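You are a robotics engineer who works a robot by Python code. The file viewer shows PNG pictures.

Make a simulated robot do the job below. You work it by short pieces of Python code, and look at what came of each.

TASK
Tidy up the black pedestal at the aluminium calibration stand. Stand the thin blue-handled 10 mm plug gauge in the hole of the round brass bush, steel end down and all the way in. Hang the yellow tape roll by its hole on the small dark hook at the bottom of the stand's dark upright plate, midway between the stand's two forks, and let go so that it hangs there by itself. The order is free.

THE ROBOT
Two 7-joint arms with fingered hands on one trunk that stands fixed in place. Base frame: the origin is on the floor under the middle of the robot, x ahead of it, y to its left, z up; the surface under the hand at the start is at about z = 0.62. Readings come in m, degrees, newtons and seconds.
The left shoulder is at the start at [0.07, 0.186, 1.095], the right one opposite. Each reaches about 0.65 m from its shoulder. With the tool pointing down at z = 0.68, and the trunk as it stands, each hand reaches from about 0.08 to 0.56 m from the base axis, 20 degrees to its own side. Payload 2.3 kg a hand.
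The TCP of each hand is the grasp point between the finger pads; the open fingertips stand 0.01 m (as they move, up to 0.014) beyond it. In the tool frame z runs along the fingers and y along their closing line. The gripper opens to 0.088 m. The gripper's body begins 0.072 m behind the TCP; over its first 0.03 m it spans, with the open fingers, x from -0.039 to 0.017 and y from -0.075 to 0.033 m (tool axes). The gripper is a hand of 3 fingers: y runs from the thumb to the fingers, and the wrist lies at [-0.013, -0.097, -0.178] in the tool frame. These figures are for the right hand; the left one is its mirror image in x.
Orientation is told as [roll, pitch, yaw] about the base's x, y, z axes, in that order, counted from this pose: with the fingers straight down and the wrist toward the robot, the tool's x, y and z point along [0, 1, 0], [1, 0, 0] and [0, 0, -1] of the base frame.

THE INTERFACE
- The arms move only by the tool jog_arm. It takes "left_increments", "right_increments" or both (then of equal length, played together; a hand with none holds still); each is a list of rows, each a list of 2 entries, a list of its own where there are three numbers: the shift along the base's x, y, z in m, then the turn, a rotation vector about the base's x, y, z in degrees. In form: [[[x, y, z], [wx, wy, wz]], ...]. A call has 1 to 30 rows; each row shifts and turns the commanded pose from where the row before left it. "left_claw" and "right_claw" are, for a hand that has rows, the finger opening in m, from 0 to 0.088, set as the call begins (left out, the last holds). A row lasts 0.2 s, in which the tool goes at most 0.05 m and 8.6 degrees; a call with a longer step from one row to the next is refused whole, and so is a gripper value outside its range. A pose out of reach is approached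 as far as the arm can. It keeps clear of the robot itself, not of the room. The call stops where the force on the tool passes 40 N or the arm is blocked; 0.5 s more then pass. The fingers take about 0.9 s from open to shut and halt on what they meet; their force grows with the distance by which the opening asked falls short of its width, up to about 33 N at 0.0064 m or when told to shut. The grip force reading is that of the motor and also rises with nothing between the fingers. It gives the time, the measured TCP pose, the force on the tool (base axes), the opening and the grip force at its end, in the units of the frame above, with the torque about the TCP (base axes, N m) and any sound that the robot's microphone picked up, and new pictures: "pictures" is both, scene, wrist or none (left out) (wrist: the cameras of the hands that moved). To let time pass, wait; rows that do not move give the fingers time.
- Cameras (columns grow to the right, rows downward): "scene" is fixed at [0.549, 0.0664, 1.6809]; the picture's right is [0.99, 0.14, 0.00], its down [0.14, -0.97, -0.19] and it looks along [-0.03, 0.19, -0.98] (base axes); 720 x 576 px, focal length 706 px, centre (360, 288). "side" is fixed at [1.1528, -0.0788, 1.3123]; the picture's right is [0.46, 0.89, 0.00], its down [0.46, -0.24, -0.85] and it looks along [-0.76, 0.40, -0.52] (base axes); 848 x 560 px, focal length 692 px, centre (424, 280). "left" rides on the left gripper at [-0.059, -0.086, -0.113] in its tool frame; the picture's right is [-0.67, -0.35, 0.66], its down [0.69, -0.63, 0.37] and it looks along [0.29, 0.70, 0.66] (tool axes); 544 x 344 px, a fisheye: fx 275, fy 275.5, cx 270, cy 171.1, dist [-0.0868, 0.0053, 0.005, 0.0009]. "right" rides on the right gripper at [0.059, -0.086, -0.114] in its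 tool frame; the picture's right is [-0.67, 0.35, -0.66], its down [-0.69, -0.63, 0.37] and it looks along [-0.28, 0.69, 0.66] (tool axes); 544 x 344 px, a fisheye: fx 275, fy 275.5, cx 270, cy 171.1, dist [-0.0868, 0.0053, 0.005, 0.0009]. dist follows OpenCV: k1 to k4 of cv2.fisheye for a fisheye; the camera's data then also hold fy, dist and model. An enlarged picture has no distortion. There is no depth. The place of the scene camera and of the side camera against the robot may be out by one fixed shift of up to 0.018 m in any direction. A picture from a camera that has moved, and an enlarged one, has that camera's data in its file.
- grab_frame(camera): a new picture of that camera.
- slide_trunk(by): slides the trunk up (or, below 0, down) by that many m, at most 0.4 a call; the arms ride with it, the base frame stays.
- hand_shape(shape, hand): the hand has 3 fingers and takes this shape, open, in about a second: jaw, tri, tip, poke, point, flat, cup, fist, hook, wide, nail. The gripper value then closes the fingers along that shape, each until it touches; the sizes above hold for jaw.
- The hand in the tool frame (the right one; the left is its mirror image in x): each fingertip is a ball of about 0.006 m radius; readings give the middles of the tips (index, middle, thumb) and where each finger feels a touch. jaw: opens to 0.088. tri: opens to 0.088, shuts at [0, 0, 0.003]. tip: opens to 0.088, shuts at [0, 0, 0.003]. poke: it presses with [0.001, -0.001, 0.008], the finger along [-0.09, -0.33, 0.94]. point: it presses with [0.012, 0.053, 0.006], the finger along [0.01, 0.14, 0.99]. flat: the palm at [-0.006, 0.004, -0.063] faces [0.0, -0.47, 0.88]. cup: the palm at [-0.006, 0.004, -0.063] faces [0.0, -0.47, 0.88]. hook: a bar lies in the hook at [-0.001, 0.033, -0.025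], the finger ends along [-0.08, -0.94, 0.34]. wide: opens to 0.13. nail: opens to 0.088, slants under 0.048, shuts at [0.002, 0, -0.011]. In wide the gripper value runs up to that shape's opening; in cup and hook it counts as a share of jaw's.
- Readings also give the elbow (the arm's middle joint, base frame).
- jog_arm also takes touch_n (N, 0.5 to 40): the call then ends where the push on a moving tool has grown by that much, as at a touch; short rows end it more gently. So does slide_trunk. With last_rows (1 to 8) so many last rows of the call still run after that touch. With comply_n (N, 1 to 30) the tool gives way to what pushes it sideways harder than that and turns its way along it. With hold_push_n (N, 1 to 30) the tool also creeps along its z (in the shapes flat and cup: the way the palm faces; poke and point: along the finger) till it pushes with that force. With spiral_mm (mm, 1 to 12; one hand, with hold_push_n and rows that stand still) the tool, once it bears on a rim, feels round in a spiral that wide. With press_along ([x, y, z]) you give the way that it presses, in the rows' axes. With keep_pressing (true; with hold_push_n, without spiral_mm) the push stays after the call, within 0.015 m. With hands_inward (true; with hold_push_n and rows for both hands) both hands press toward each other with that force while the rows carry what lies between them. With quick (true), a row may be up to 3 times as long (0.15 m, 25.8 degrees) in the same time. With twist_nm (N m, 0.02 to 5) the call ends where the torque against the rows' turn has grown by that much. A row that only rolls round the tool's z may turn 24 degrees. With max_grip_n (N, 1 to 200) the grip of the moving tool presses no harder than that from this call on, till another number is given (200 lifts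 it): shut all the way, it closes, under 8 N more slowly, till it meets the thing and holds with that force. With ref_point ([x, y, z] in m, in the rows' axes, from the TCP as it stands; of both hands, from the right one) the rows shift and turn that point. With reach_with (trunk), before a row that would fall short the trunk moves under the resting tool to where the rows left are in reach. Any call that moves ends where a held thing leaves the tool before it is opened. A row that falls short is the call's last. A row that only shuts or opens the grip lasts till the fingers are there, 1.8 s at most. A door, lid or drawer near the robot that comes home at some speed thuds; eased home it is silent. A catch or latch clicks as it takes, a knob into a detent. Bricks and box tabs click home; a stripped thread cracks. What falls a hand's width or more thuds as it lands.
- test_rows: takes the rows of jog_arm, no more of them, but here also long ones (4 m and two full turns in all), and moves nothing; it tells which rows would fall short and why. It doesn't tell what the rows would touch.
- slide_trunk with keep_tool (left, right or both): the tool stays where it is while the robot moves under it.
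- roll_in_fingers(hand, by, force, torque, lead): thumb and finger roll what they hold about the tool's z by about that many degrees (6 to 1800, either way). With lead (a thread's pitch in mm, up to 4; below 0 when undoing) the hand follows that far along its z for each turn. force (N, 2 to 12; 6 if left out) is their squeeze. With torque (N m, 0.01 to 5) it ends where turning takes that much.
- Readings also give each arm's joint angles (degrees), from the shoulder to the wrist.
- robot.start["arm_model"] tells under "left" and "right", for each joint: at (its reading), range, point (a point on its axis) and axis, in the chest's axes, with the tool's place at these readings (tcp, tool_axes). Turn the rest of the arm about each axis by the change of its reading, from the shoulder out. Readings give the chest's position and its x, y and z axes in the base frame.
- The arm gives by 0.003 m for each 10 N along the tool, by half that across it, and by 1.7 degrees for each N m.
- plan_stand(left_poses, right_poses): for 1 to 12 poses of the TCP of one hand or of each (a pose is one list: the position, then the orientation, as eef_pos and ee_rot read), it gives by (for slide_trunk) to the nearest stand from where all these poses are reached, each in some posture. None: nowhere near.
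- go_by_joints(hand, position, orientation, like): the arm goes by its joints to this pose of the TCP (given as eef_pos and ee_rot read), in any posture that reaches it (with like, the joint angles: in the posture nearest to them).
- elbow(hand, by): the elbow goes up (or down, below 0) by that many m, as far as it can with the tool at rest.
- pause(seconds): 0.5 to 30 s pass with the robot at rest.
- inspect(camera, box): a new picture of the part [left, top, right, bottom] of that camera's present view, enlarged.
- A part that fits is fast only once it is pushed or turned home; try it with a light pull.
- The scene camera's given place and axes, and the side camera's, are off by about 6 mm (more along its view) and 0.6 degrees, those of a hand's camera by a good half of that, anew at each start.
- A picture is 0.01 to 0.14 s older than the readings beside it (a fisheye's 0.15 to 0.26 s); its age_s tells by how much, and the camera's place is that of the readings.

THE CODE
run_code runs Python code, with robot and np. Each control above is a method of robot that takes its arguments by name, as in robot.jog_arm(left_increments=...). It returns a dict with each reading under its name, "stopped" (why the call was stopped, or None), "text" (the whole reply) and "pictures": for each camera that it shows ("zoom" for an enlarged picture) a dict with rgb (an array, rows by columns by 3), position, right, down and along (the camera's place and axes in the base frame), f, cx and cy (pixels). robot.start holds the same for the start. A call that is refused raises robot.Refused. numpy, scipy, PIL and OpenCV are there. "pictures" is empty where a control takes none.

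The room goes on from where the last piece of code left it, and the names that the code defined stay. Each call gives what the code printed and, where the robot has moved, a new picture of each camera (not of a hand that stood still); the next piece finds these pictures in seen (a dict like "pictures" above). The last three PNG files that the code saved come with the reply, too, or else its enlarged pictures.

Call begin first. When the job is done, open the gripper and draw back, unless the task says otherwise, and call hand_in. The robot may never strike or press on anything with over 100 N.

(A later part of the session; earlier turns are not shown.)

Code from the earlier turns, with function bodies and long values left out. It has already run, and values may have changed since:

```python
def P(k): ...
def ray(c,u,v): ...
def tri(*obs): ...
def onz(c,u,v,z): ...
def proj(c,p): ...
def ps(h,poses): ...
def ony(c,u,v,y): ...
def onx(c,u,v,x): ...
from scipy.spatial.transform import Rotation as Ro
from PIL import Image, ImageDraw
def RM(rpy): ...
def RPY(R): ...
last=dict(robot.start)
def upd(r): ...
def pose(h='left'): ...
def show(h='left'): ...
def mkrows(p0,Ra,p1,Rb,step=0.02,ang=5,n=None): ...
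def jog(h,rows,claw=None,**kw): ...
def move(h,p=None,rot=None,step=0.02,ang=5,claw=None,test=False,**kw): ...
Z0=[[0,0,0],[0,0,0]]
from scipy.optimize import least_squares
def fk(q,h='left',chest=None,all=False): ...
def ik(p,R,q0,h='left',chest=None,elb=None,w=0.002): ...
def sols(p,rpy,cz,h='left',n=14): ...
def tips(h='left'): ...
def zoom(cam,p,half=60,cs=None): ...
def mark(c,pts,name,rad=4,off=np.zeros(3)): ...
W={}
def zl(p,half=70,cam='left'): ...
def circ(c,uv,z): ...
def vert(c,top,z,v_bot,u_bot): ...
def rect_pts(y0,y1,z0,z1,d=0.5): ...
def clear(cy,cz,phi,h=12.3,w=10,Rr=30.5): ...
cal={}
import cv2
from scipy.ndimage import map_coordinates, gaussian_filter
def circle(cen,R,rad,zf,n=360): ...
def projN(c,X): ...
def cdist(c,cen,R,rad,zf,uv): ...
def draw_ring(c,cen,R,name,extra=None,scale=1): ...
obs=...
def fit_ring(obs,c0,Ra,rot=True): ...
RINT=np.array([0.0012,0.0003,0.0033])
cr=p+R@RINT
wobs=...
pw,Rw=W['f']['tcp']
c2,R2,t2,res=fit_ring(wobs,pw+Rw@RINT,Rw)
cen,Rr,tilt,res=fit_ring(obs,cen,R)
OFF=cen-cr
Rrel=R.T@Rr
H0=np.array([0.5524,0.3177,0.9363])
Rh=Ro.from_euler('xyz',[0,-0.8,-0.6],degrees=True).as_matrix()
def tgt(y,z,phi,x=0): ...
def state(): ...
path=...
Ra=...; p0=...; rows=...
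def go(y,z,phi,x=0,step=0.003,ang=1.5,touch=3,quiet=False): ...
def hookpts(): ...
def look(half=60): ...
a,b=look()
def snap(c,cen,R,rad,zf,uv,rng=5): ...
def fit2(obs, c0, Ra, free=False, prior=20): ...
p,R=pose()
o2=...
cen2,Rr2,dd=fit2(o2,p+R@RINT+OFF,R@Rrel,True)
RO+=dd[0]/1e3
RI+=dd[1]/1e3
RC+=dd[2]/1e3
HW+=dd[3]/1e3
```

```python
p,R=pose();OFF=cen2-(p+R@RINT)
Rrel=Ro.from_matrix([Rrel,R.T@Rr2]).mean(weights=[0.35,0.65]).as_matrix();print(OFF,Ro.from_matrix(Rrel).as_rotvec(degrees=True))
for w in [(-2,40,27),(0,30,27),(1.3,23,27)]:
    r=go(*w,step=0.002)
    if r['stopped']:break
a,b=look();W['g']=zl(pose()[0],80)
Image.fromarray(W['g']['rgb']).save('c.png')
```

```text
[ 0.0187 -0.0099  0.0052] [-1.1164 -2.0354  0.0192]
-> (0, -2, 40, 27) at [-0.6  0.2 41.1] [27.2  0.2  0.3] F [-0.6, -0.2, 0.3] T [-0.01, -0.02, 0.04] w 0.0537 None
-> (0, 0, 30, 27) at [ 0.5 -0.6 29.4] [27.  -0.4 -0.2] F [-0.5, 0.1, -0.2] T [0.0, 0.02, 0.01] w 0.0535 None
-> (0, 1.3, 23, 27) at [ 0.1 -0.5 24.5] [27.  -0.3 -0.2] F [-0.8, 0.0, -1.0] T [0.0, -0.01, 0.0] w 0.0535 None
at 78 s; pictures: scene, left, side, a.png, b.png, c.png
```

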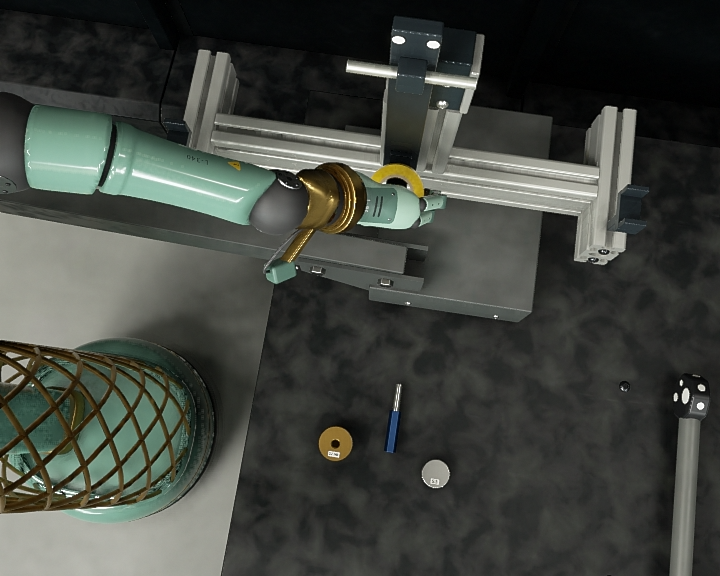

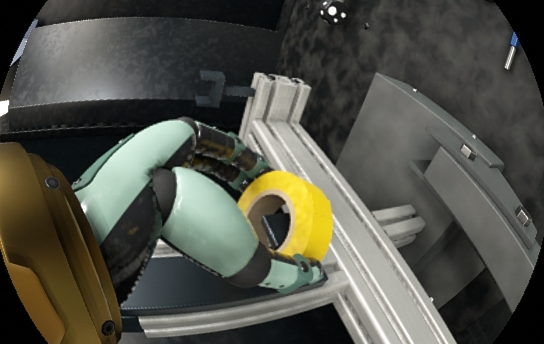

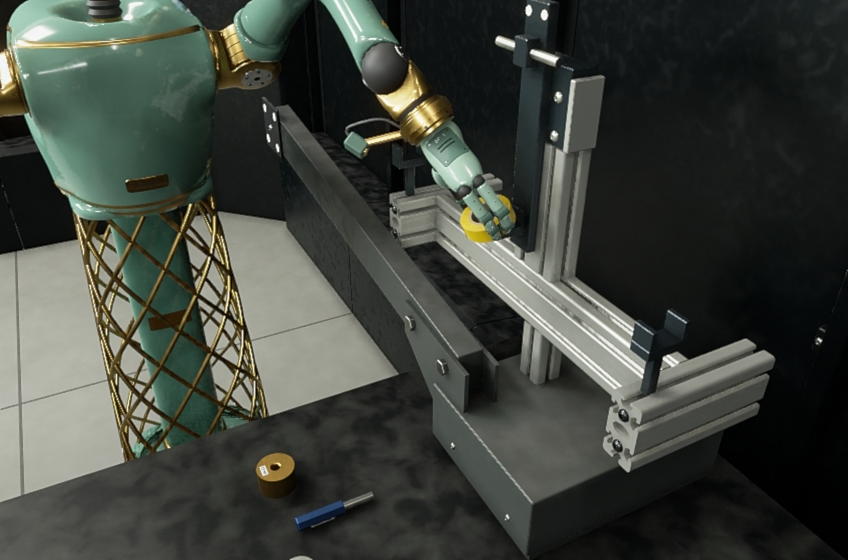

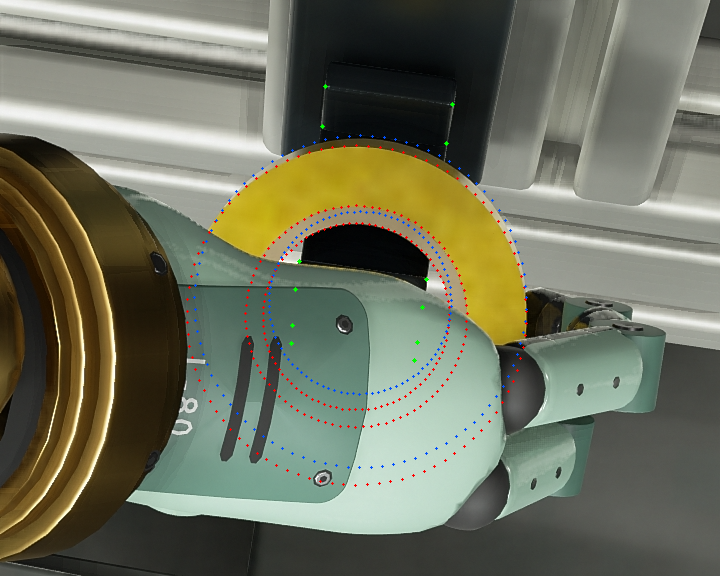

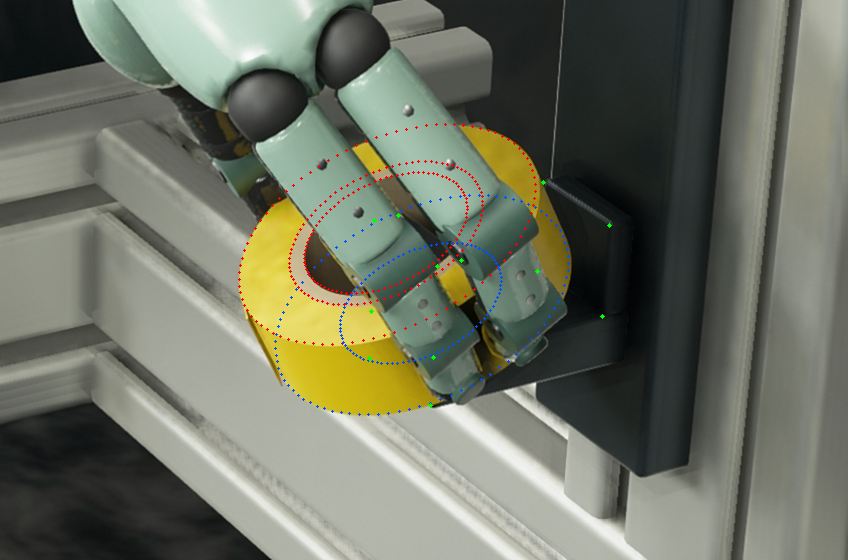

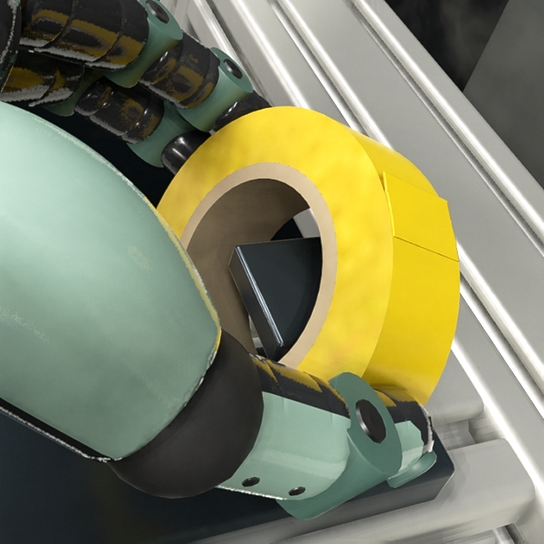

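```python
prev=[1.3,23,27,0]
def go2(y,z,phi,x=0,gain=0.5,touch=3,step=0.0012,ang=1.5):
    global prev
    pp,Rp=tgt(*prev);pm,Rm=pose();p1,Rb=tgt(y,z,phi,x)
    p0=pp+gain*(pm-pp);Ra=Ro.from_matrix([Rp,Rm]).mean(weights=[1-gain,gain]).as_matrix()
    rows=mkrows(p0,Ra,p1,Rb,step,ang)[:27]+[Z0]*3
    r=jog('left',rows,touch_n=touch)
    print('->',(x,y,z,phi),'at',*state(),'F',r.get('left_mean force',last['left_wrist_force']),'T',last['left_torque'],'w',last['left_gripper_width'],r['stopped'])
    if r['stopped']:
        c,a_=state();prev=[c[1],c[2],a_[0],c[0]]
    else: prev=[y,z,phi,x]
    return r
for w in [(1.5,19,27),(2.3,16,30),(3,13.3,35),(4,11.5,40),(5,10,45)]:
    r=go2(*w)
    if r['stopped'] or np.linalg.norm(r.get('left_mean force',[0,0,0]))>2.5:break
a,b=look();W['g']=zl(pose()[0],80)
Image.fromarray(W['g']['rgb']).save('c.png')
```

```text
-> (0, 1.5, 19, 27) at [-0.   1.7 19.7] [27.2  0.1  0.3] F [-0.02, -0.18, 0.08] T [-0.02, 0.0, -0.01] w 0.053 None
-> (0, 2.3, 16, 30) at [-0.2  3.5 14.8] [30.  -0.1  0.3] F [-0.01, -0.16, -0.29] T [-0.01, -0.03, 0.02] w 0.053 None
-> (0, 3, 13.3, 35) at [ 0.1  1.8 12.7] [35.  0.  0.] F [-0.41, 0.2, -0.38] T [0.01, -0.03, 0.02] w 0.0526 None
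-> (0, 4, 11.5, 40) at [-0.4  4.9 11.5] [40.   0.1 -0. ] F [0.09, 0.01, -0.19] T [0.01, -0.01, 0.01] w 0.0526 None
-> (0, 5, 10, 45) at [-0.7  5.4 10. ] [44.9  0.1 -0. ] F [-0.59, 0.22, -0.13] T [-0.02, 0.0, -0.03] w 0.0526 None
at 86 s; pictures: scene, left, side, a.png, b.png, c.png
```

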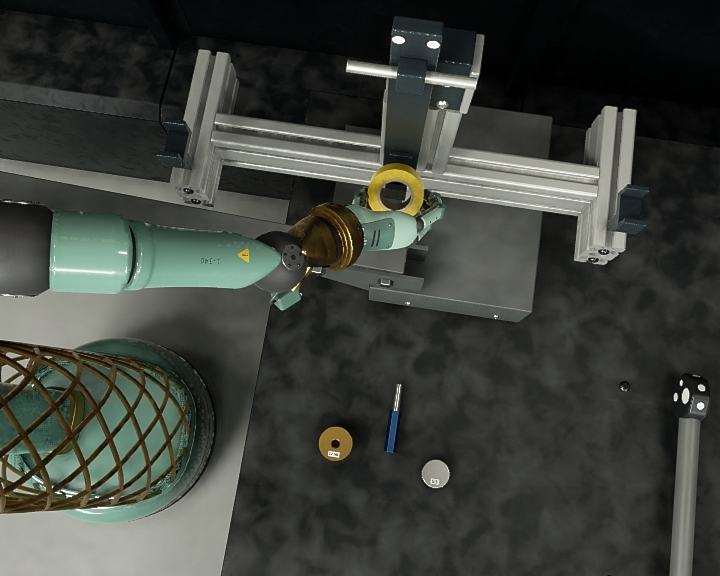

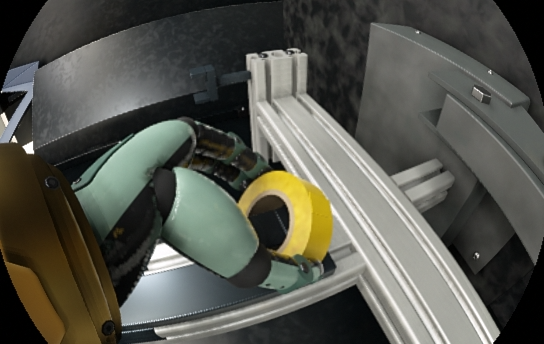

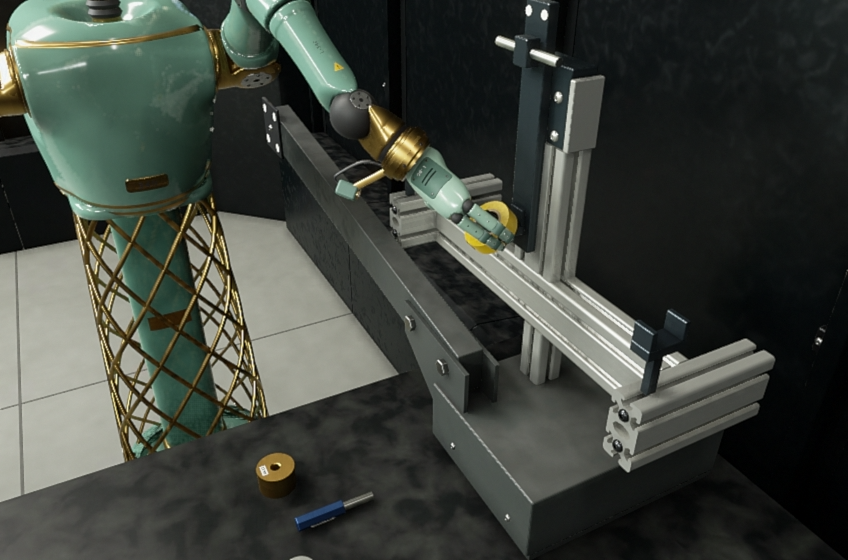

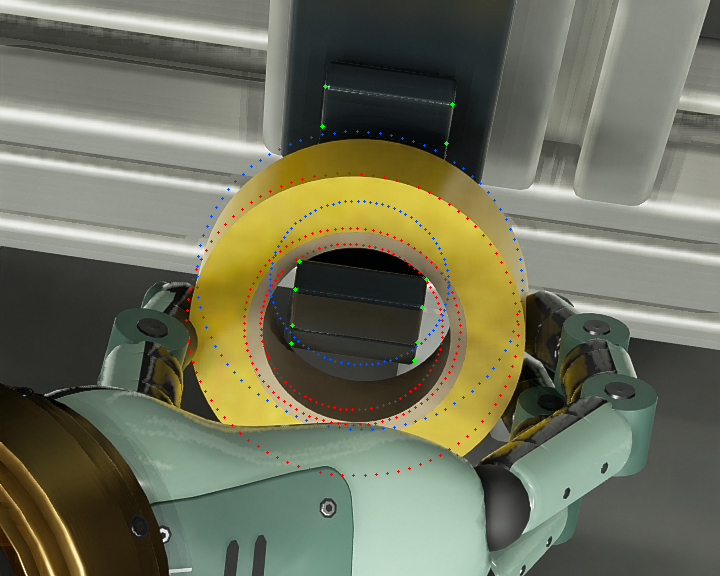

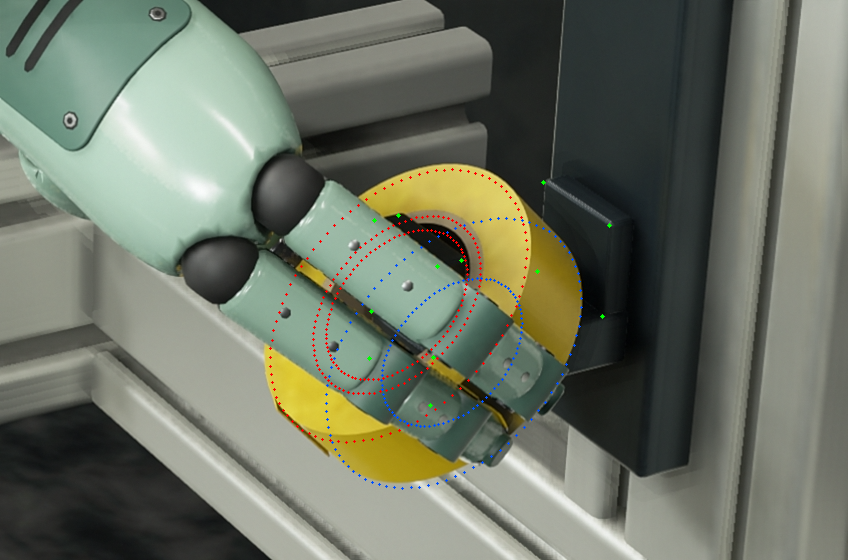

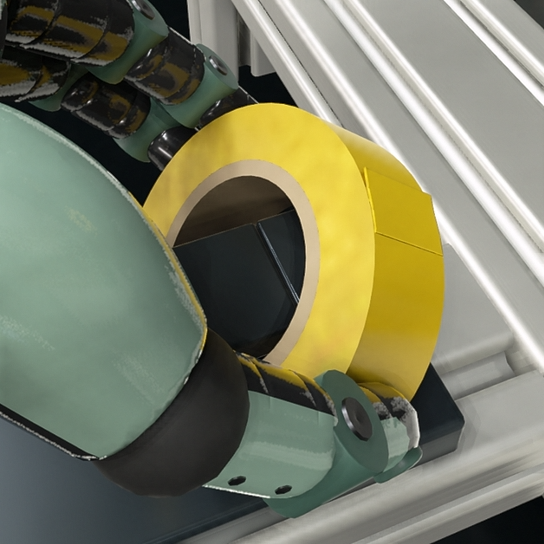

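```python
p,R=pose()
o3=[(a,'o',-1,[(360,176),(525,330),(189,320),(480,228),(240,222),(490,425),(215,405)]),(a,'c',-1,[(360,232),(467,335),(246,325),(440,268),(280,262)]),(a,'i',-1,[(360,247),(451,335),(262,325),(360,419),(425,395),(290,392)]),(a,'o',1,[(360,139),(280,158),(460,170)]),(a,'i',1,[(360,381),(310,365),(410,370)]),
    (b,'o',-1,[(450,164),(530,250),(505,181),(390,181),(264,360),(340,435),(285,415)]),(b,'o',1,[(400,482),(582,300),(355,473),(450,470),(570,250)]),(b,'c',-1,[(440,211),(484,255),(470,222)])]
cen3,Rr3,dd=fit2(o3,p+R@RINT+OFF+[0,-0.0015,0.001],R@Rrel,False)
print(Rh.T@(cen3-H0)*1000,RPY(Rh.T@Rr3),state())
OFF=cen3-(p+R@RINT);Rrel=Ro.from_matrix([Rrel,R.T@Rr3]).mean(weights=[0.35,0.65]).as_matrix();print(OFF,Ro.from_matrix(Rrel).as_rotvec(degrees=True))
c,a_=state();print(c,a_);prev=[c[1],c[2],a_[0],c[0]]
draw_ring(a,cen3,Rr3,'c.png',hookpts())
```

```text
dx [ 1.01 -0.84  1.23  1.12 -3.68  0.    0.    0.    0.  ] res [ 1.2 -0.3 -1.8  1.9 -1.5 -2.1 -1.6  0.5 -0.4 -3.   1.2 -1.6  0.1 -0.6
 -3.6 -3.3 -2.6 -3.5 -0.3 -0.6 -0.7 -2.4 -1.6 -3.7 -1.8 -2.9 -3.2  0.4
  4.6 -3.8  0.1 -1.7 -4.5  1.1 -2.5 -5.5 -2.1 -3.4 -3.4]
[ 0.3775  3.0837 12.1659] [41.1959  0.9544  0.7486] (array([-0.7,  5.4, 10. ]), array([44.9,  0.1, -0. ]))
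[ 0.0198 -0.0122  0.0074] [-0.3887 -4.427   0.0555]
[ 0.4  3.1 12.2] [42.5  0.7  0.5]
at 86 s; pictures: c.png
```

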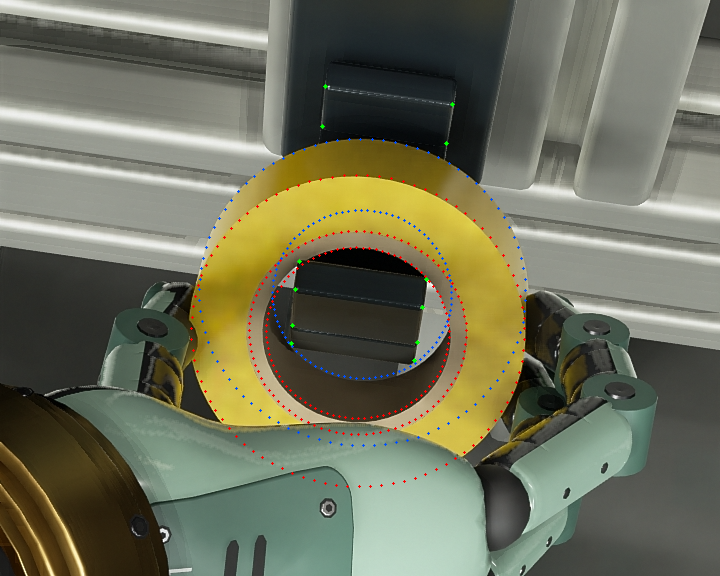

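```python
RO,RI,RC,HW=0.0302,0.0166,0.0196,0.0094
Rrel=R.T@Rr3;c,a_=state();prev=[c[1],c[2],a_[0],c[0]]
for w in [(5,10.2,45),(6.3,8.7,50),(7.75,7.5,55),(9.5,6.5,60)]:
    r=go2(*w)
    if r['stopped'] or np.linalg.norm(r.get('left_mean force',[0,0,0]))>2.5:break
print(last['left_fingertips'],last.get('left_touch'))
a,b=look();W['g']=zl(pose()[0],80)
Image.fromarray(W['g']['rgb']).save('c.png')
```

```text
-> (0, 5, 10.2, 45) at [ 0.6  5.4 10. ] [45.   0.4  0.3] F [-0.32, 0.86, -0.02] T [-0.01, 0.03, -0.03] w 0.0538 None
-> (0, 6.3, 8.7, 50) at [0.  6.4 8.5] [50.1  0.4  0.4] F [0.15, 0.6, -0.17] T [-0.03, -0.05, -0.01] w 0.0529 None
-> (0, 7.75, 7.5, 55) at [0.5 8.1 7.6] [55.   0.1  0.2] F [0.77, 0.47, -0.49] T [-0.06, 0.0, -0.01] w 0.0529 None
-> (0, 9.5, 6.5, 60) at [-0.2 10.1  8.3] [60.1 -0.1  0.2] F [0.21, 0.03, -0.16] T [-0.02, 0.03, 0.0] w 0.0529 None
[[-0.006, 0.0327, 0.0029], [0.0094, 0.0342, 0.0037], [-0.001, -0.0337, 0.0038]] [[-0.0047, 0.0289, 0.0044], [0.0081, 0.0302, 0.0038], [0.0004, -0.0301, 0.0023]]
at 93 s; pictures: scene, left, side, a.png, b.png, c.png
```

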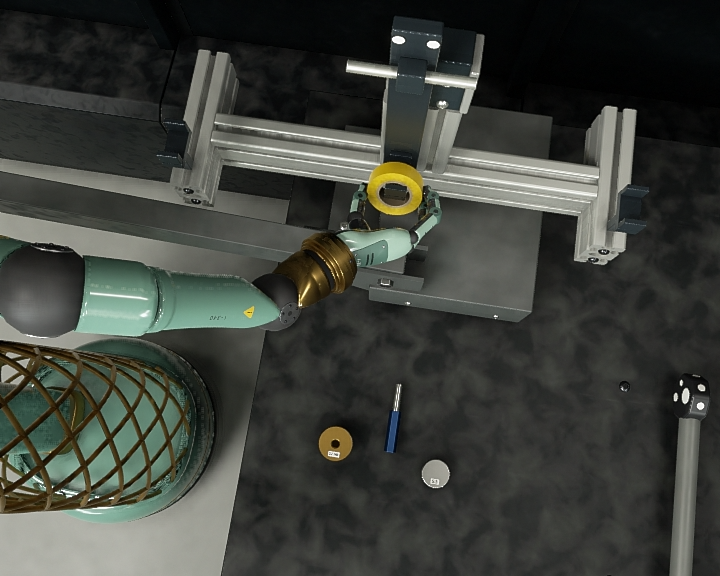

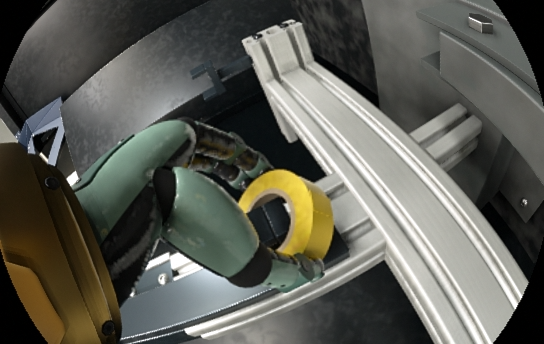

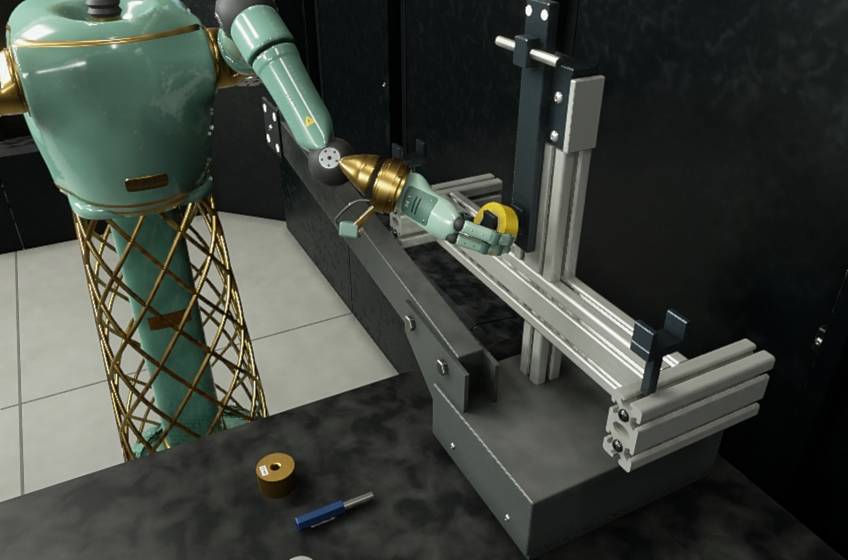

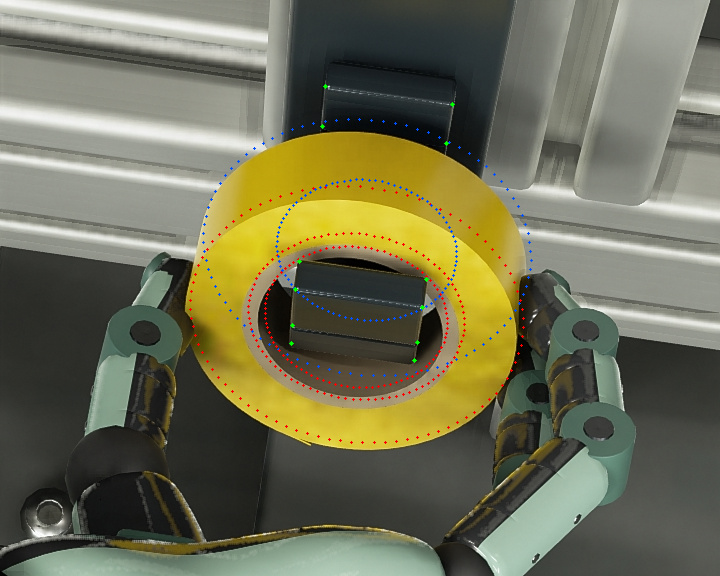

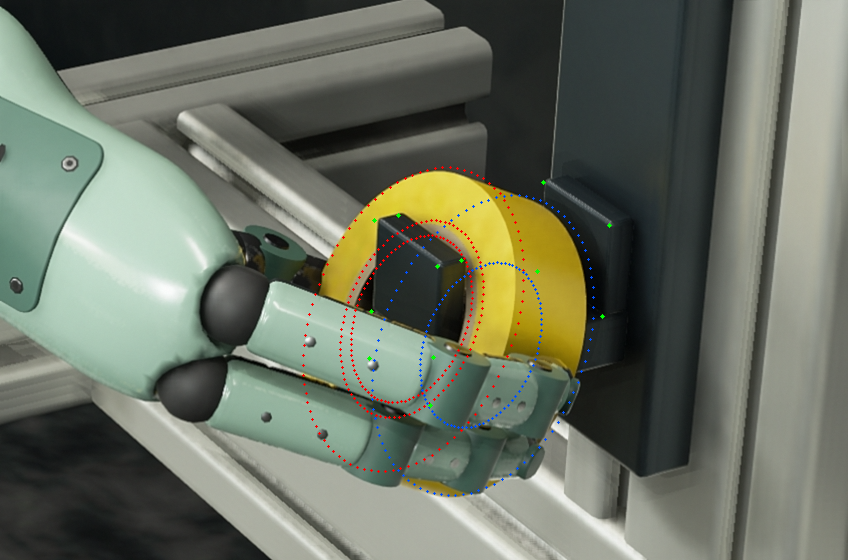

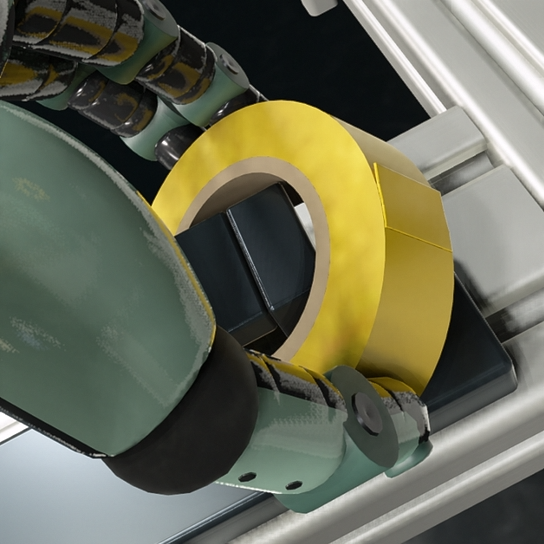

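```python
p,R=pose()
o4=[(a,'o',-1,[(350,200),(517,335),(187,308),(460,236),(240,222),(360,450),(470,413),(240,405)]),(a,'c',-1,[(350,246),(459,335),(243,320),(355,409),(425,390),(280,383)]),(a,'i',-1,[(443,335),(258,322),(355,397),(415,381),(290,377)]),(a,'o',1,[(360,131),(270,148),(460,160)]),
    (b,'o',-1,[(440,171),(515,290),(495,200),(380,194),(340,245),(510,340)]),(b,'o',1,[(586,300),(565,228),(445,496)]),(b,'c',-1,[(477,290),(462,246)])]
cen4,Rr4,dd=fit2(o4,p+R@RINT+OFF+[-0.001,-0.0015,0.0],R@Rrel,False)
print(Rh.T@(cen4-H0)*1000,RPY(Rh.T@Rr4),state())
OFF=cen4-(p+R@RINT);Rrel=R.T@Rr4;print(OFF,Ro.from_matrix(Rrel).as_rotvec(degrees=True))
c,a_=state();print(c,a_);prev=[c[1],c[2],a_[0],c[0]]
for w in [(11.5,5.8,64),(14.5,5,70),(17.5,4.5,78),(20,4,86)]:
    r=go2(*w)
    if r['stopped'] or np.linalg.norm(r.get('left_mean force',[0,0,0]))>2.5:break
show()
a,b=look()
```

```text
dx [ 0.28  0.01 -0.99  0.37  0.68  0.    0.    0.    0.  ] res [ 2.3  1.1 -0.9  4.1 -0.5  0.6  0.8  1.5  0.6  0.2 -1.6 -0.7 -1.3 -0.1
 -0.4 -2.1 -0.8 -1.4 -0.7  2.   1.4  2.3 -1.7 -0.8 -1.7  1.2  4.4 -1.2
 -1.7 -3.6  2.9 -3.  -3.4]
[-0.9298  8.6501  7.3244] [60.7659  0.053   0.4944] (array([-0.2, 10.1,  8.3]), array([60.1, -0.1,  0.2]))
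[ 0.019  -0.0137  0.0065] [ 0.3768 -5.0365  0.0936]
[-0.9  8.7  7.3] [60.8  0.1  0.5]
-> (0, 11.5, 5.8, 64) at [-1.8 11.7  3.6] [64.   0.3  0.1] F [-0.12, -0.17, -0.34] T [0.01, -0.02, -0.01] w 0.0529 None
-> (0, 14.5, 5, 70) at [ 1.  12.6  4.4] [70.1  0.   0.1] F [-0.07, -0.35, -0.54] T [0.0, -0.01, 0.04] w 0.0525 None
-> (0, 17.5, 4.5, 78) at [-0.3 16.4  4.7] [77.9 -0.1 -0.1] F [-0.33, 0.24, -0.28] T [-0.01, -0.03, 0.0] w 0.0526 None
-> (0, 20, 4, 86) at [ 0.2 20.2  3.5] [86.2 -0.2 -0.1] F [0.16, -0.11, -0.42] T [0.01, 0.04, 0.02] w 0.0525 None
left pos [0.5334, 0.3484, 0.9321] rot [91.2, -1.1, -1.1] F [-0.2, 0.7, -0.5] T [0.01, 0.04, 0.02] w 0.0525 gf 11.8 
   elbow [0.2895, 0.1356, 1.1018] q [104.5, -14.3, -17.4, 74.0, -107.9, -61.0, 69.8] chest [0.0061, -0.0014, 1.0658] stop None
at 100 s; pictures: scene, left, side, a.png, b.png
```

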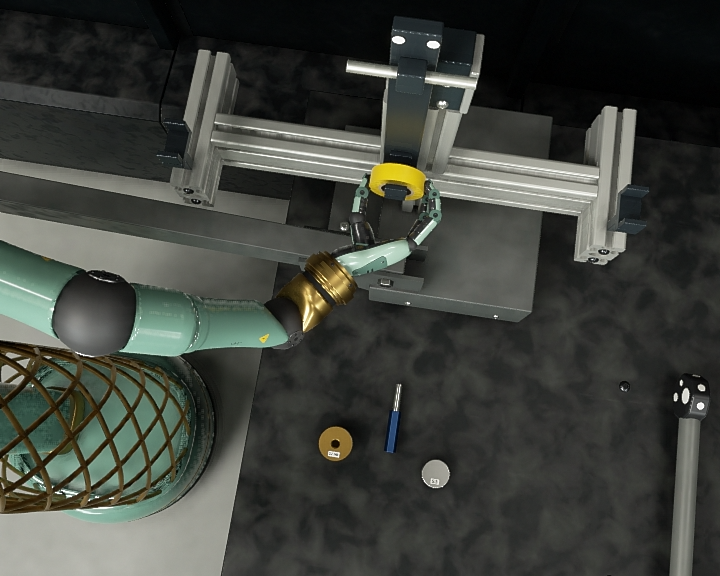

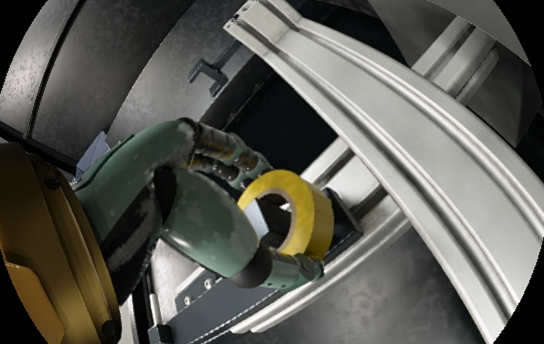

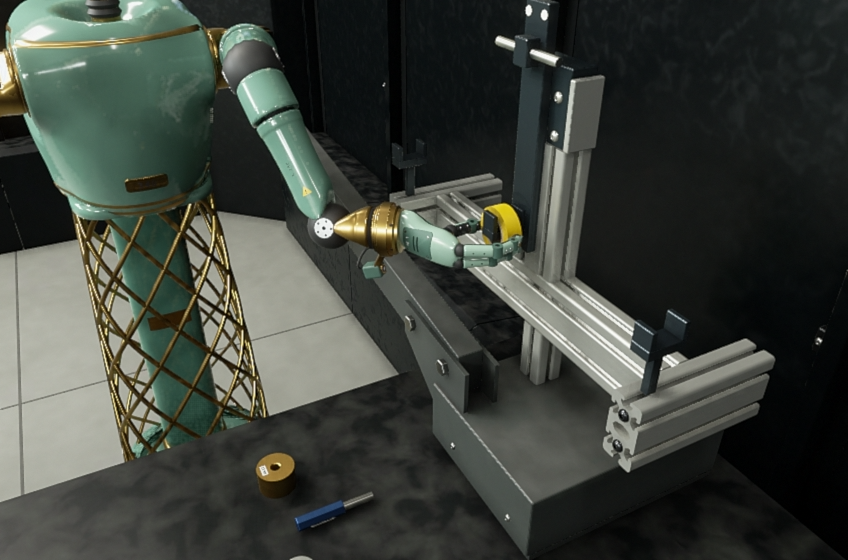

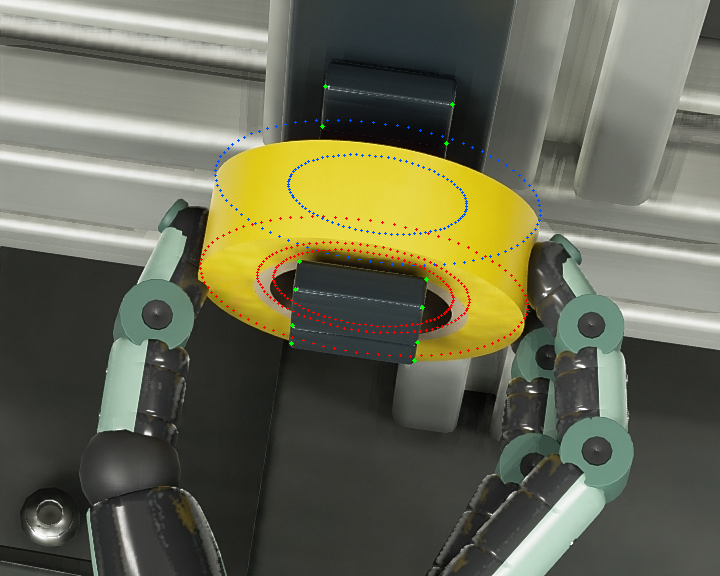

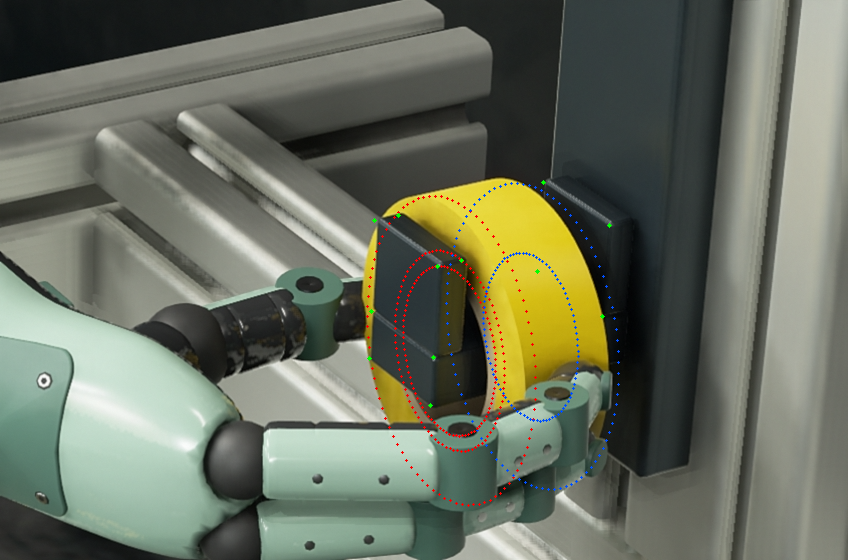

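```python
r=go2(24,3.5,87)
r=jog('left',[[[0,0,-0.0006],[0,0,0]]]*18,touch_n=1.8);print(state(),r['stopped'],last['left_wrist_force'])
r=upd(robot.pause(seconds=1));print(r['left_mean force'])
a,b=look()
```

```text
-> (0, 24, 3.5, 87) at [-0.3 23.4  1.8] [86.6 -0.  -0.1] F [0.1, 0.04, -0.33] T [0.0, 0.01, -0.02] w 0.0522 None
(array([-0.3, 23.6, -4.4]), array([86.6, -0. , -0.1])) stopped in row 15 (left hand): the force on the tool changed by as much as was asked; the commanded pose now lies on the row's line, as far along as the tool got [-0.6, -0.3, 0.9]
[0.44, -0.58, 1.01]
at 106 s; pictures: scene, left, side, a.png, b.png
```

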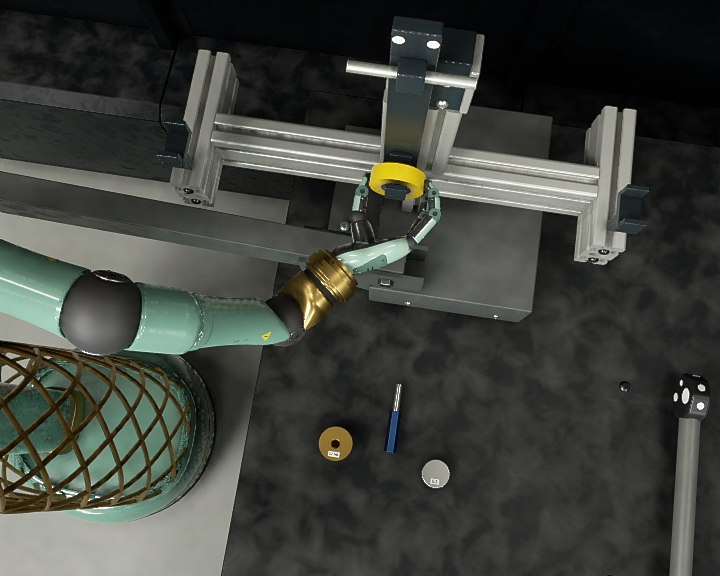

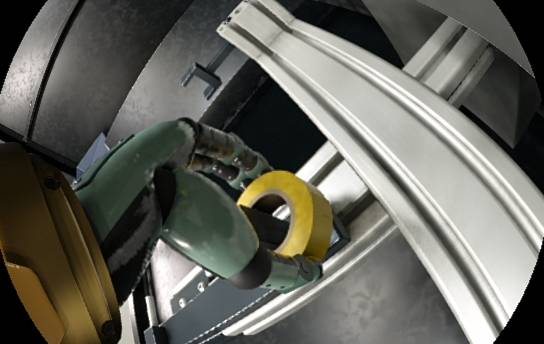

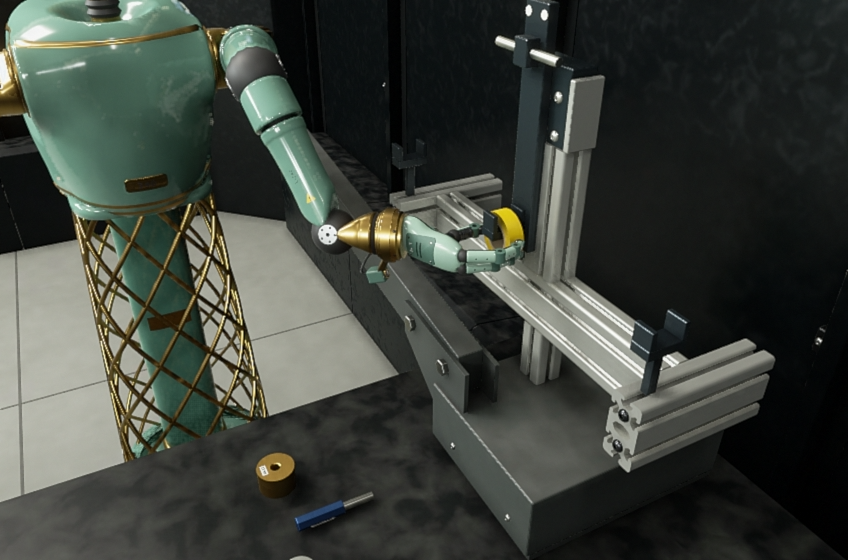

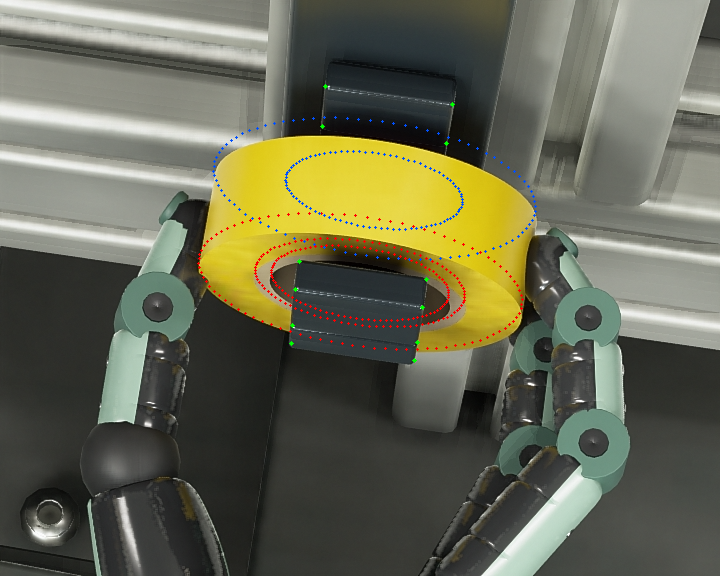

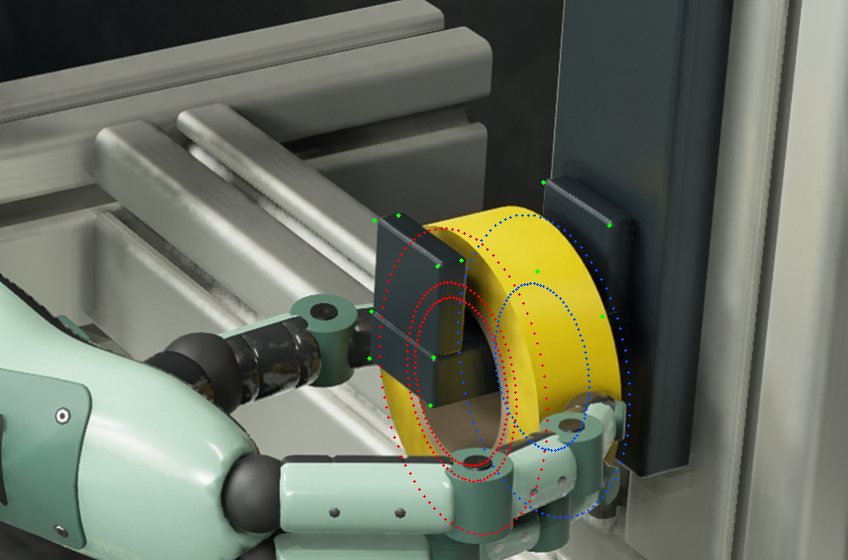

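```python
r=jog('left',[Z0]*2,claw=0.068);print(last['left_gripper_width'],last.get('left_touch'))
r=jog('left',[Z0]*2,claw=0.085);print(last['left_gripper_width'],last.get('left_touch'))
p,R=pose()
r=move('left',p+[0,-0.06,0.004],step=0.005,touch_n=3)
if not r['stopped']:
    r=move('left',[0.51,0.22,0.97],[60,0,0],step=0.01,ang=3)
a=zoom('scene',H0+[0,0.01,0.0],60);b=zoom('side',H0+[0,0.01,0.0],71)
W['h']=zl([0.533,0.35,0.93],70)
```

```text
0.0674 [[-0.0048, 0.0286, 0.0032], [0.0087, 0.0301, 0.0028], [-0.0003, -0.029, 0.0025]]
0.0805 [[-0.0048, 0.0286, 0.0032], [0.0087, 0.0301, 0.0028], [-0.0003, -0.029, 0.0025]]
left pos [0.535, 0.2914, 0.9272] rot [91.6, -0.9, -1.1] F [-0.1, 0.3, 0.0] T [0.01, 0.0, 0.0] w 0.0806 gf 0.0 
   elbow [0.2901, 0.1318, 1.0948] q [104.4, -14.8, -3.7, 70.0, -108.3, -72.6, 60.9] chest [0.0052, -0.0008, 1.0644] stop None
left pos [0.5081, 0.2212, 0.9722] rot [60.4, 0.1, -0.2] F [-0.1, -0.1, 0.6] T [0.0, 0.01, -0.02] w 0.0806 gf 0.1 
   elbow [0.2543, 0.1566, 1.2024] q [131.2, -5.6, 21.5, 85.5, -95.8, -66.6, 56.6] chest [0.0049, -0.002, 1.0653] stop None
at 119 s; pictures: scene, left, side, 160_zoom.png, 161_zoom.png, 163_zoom.png
```

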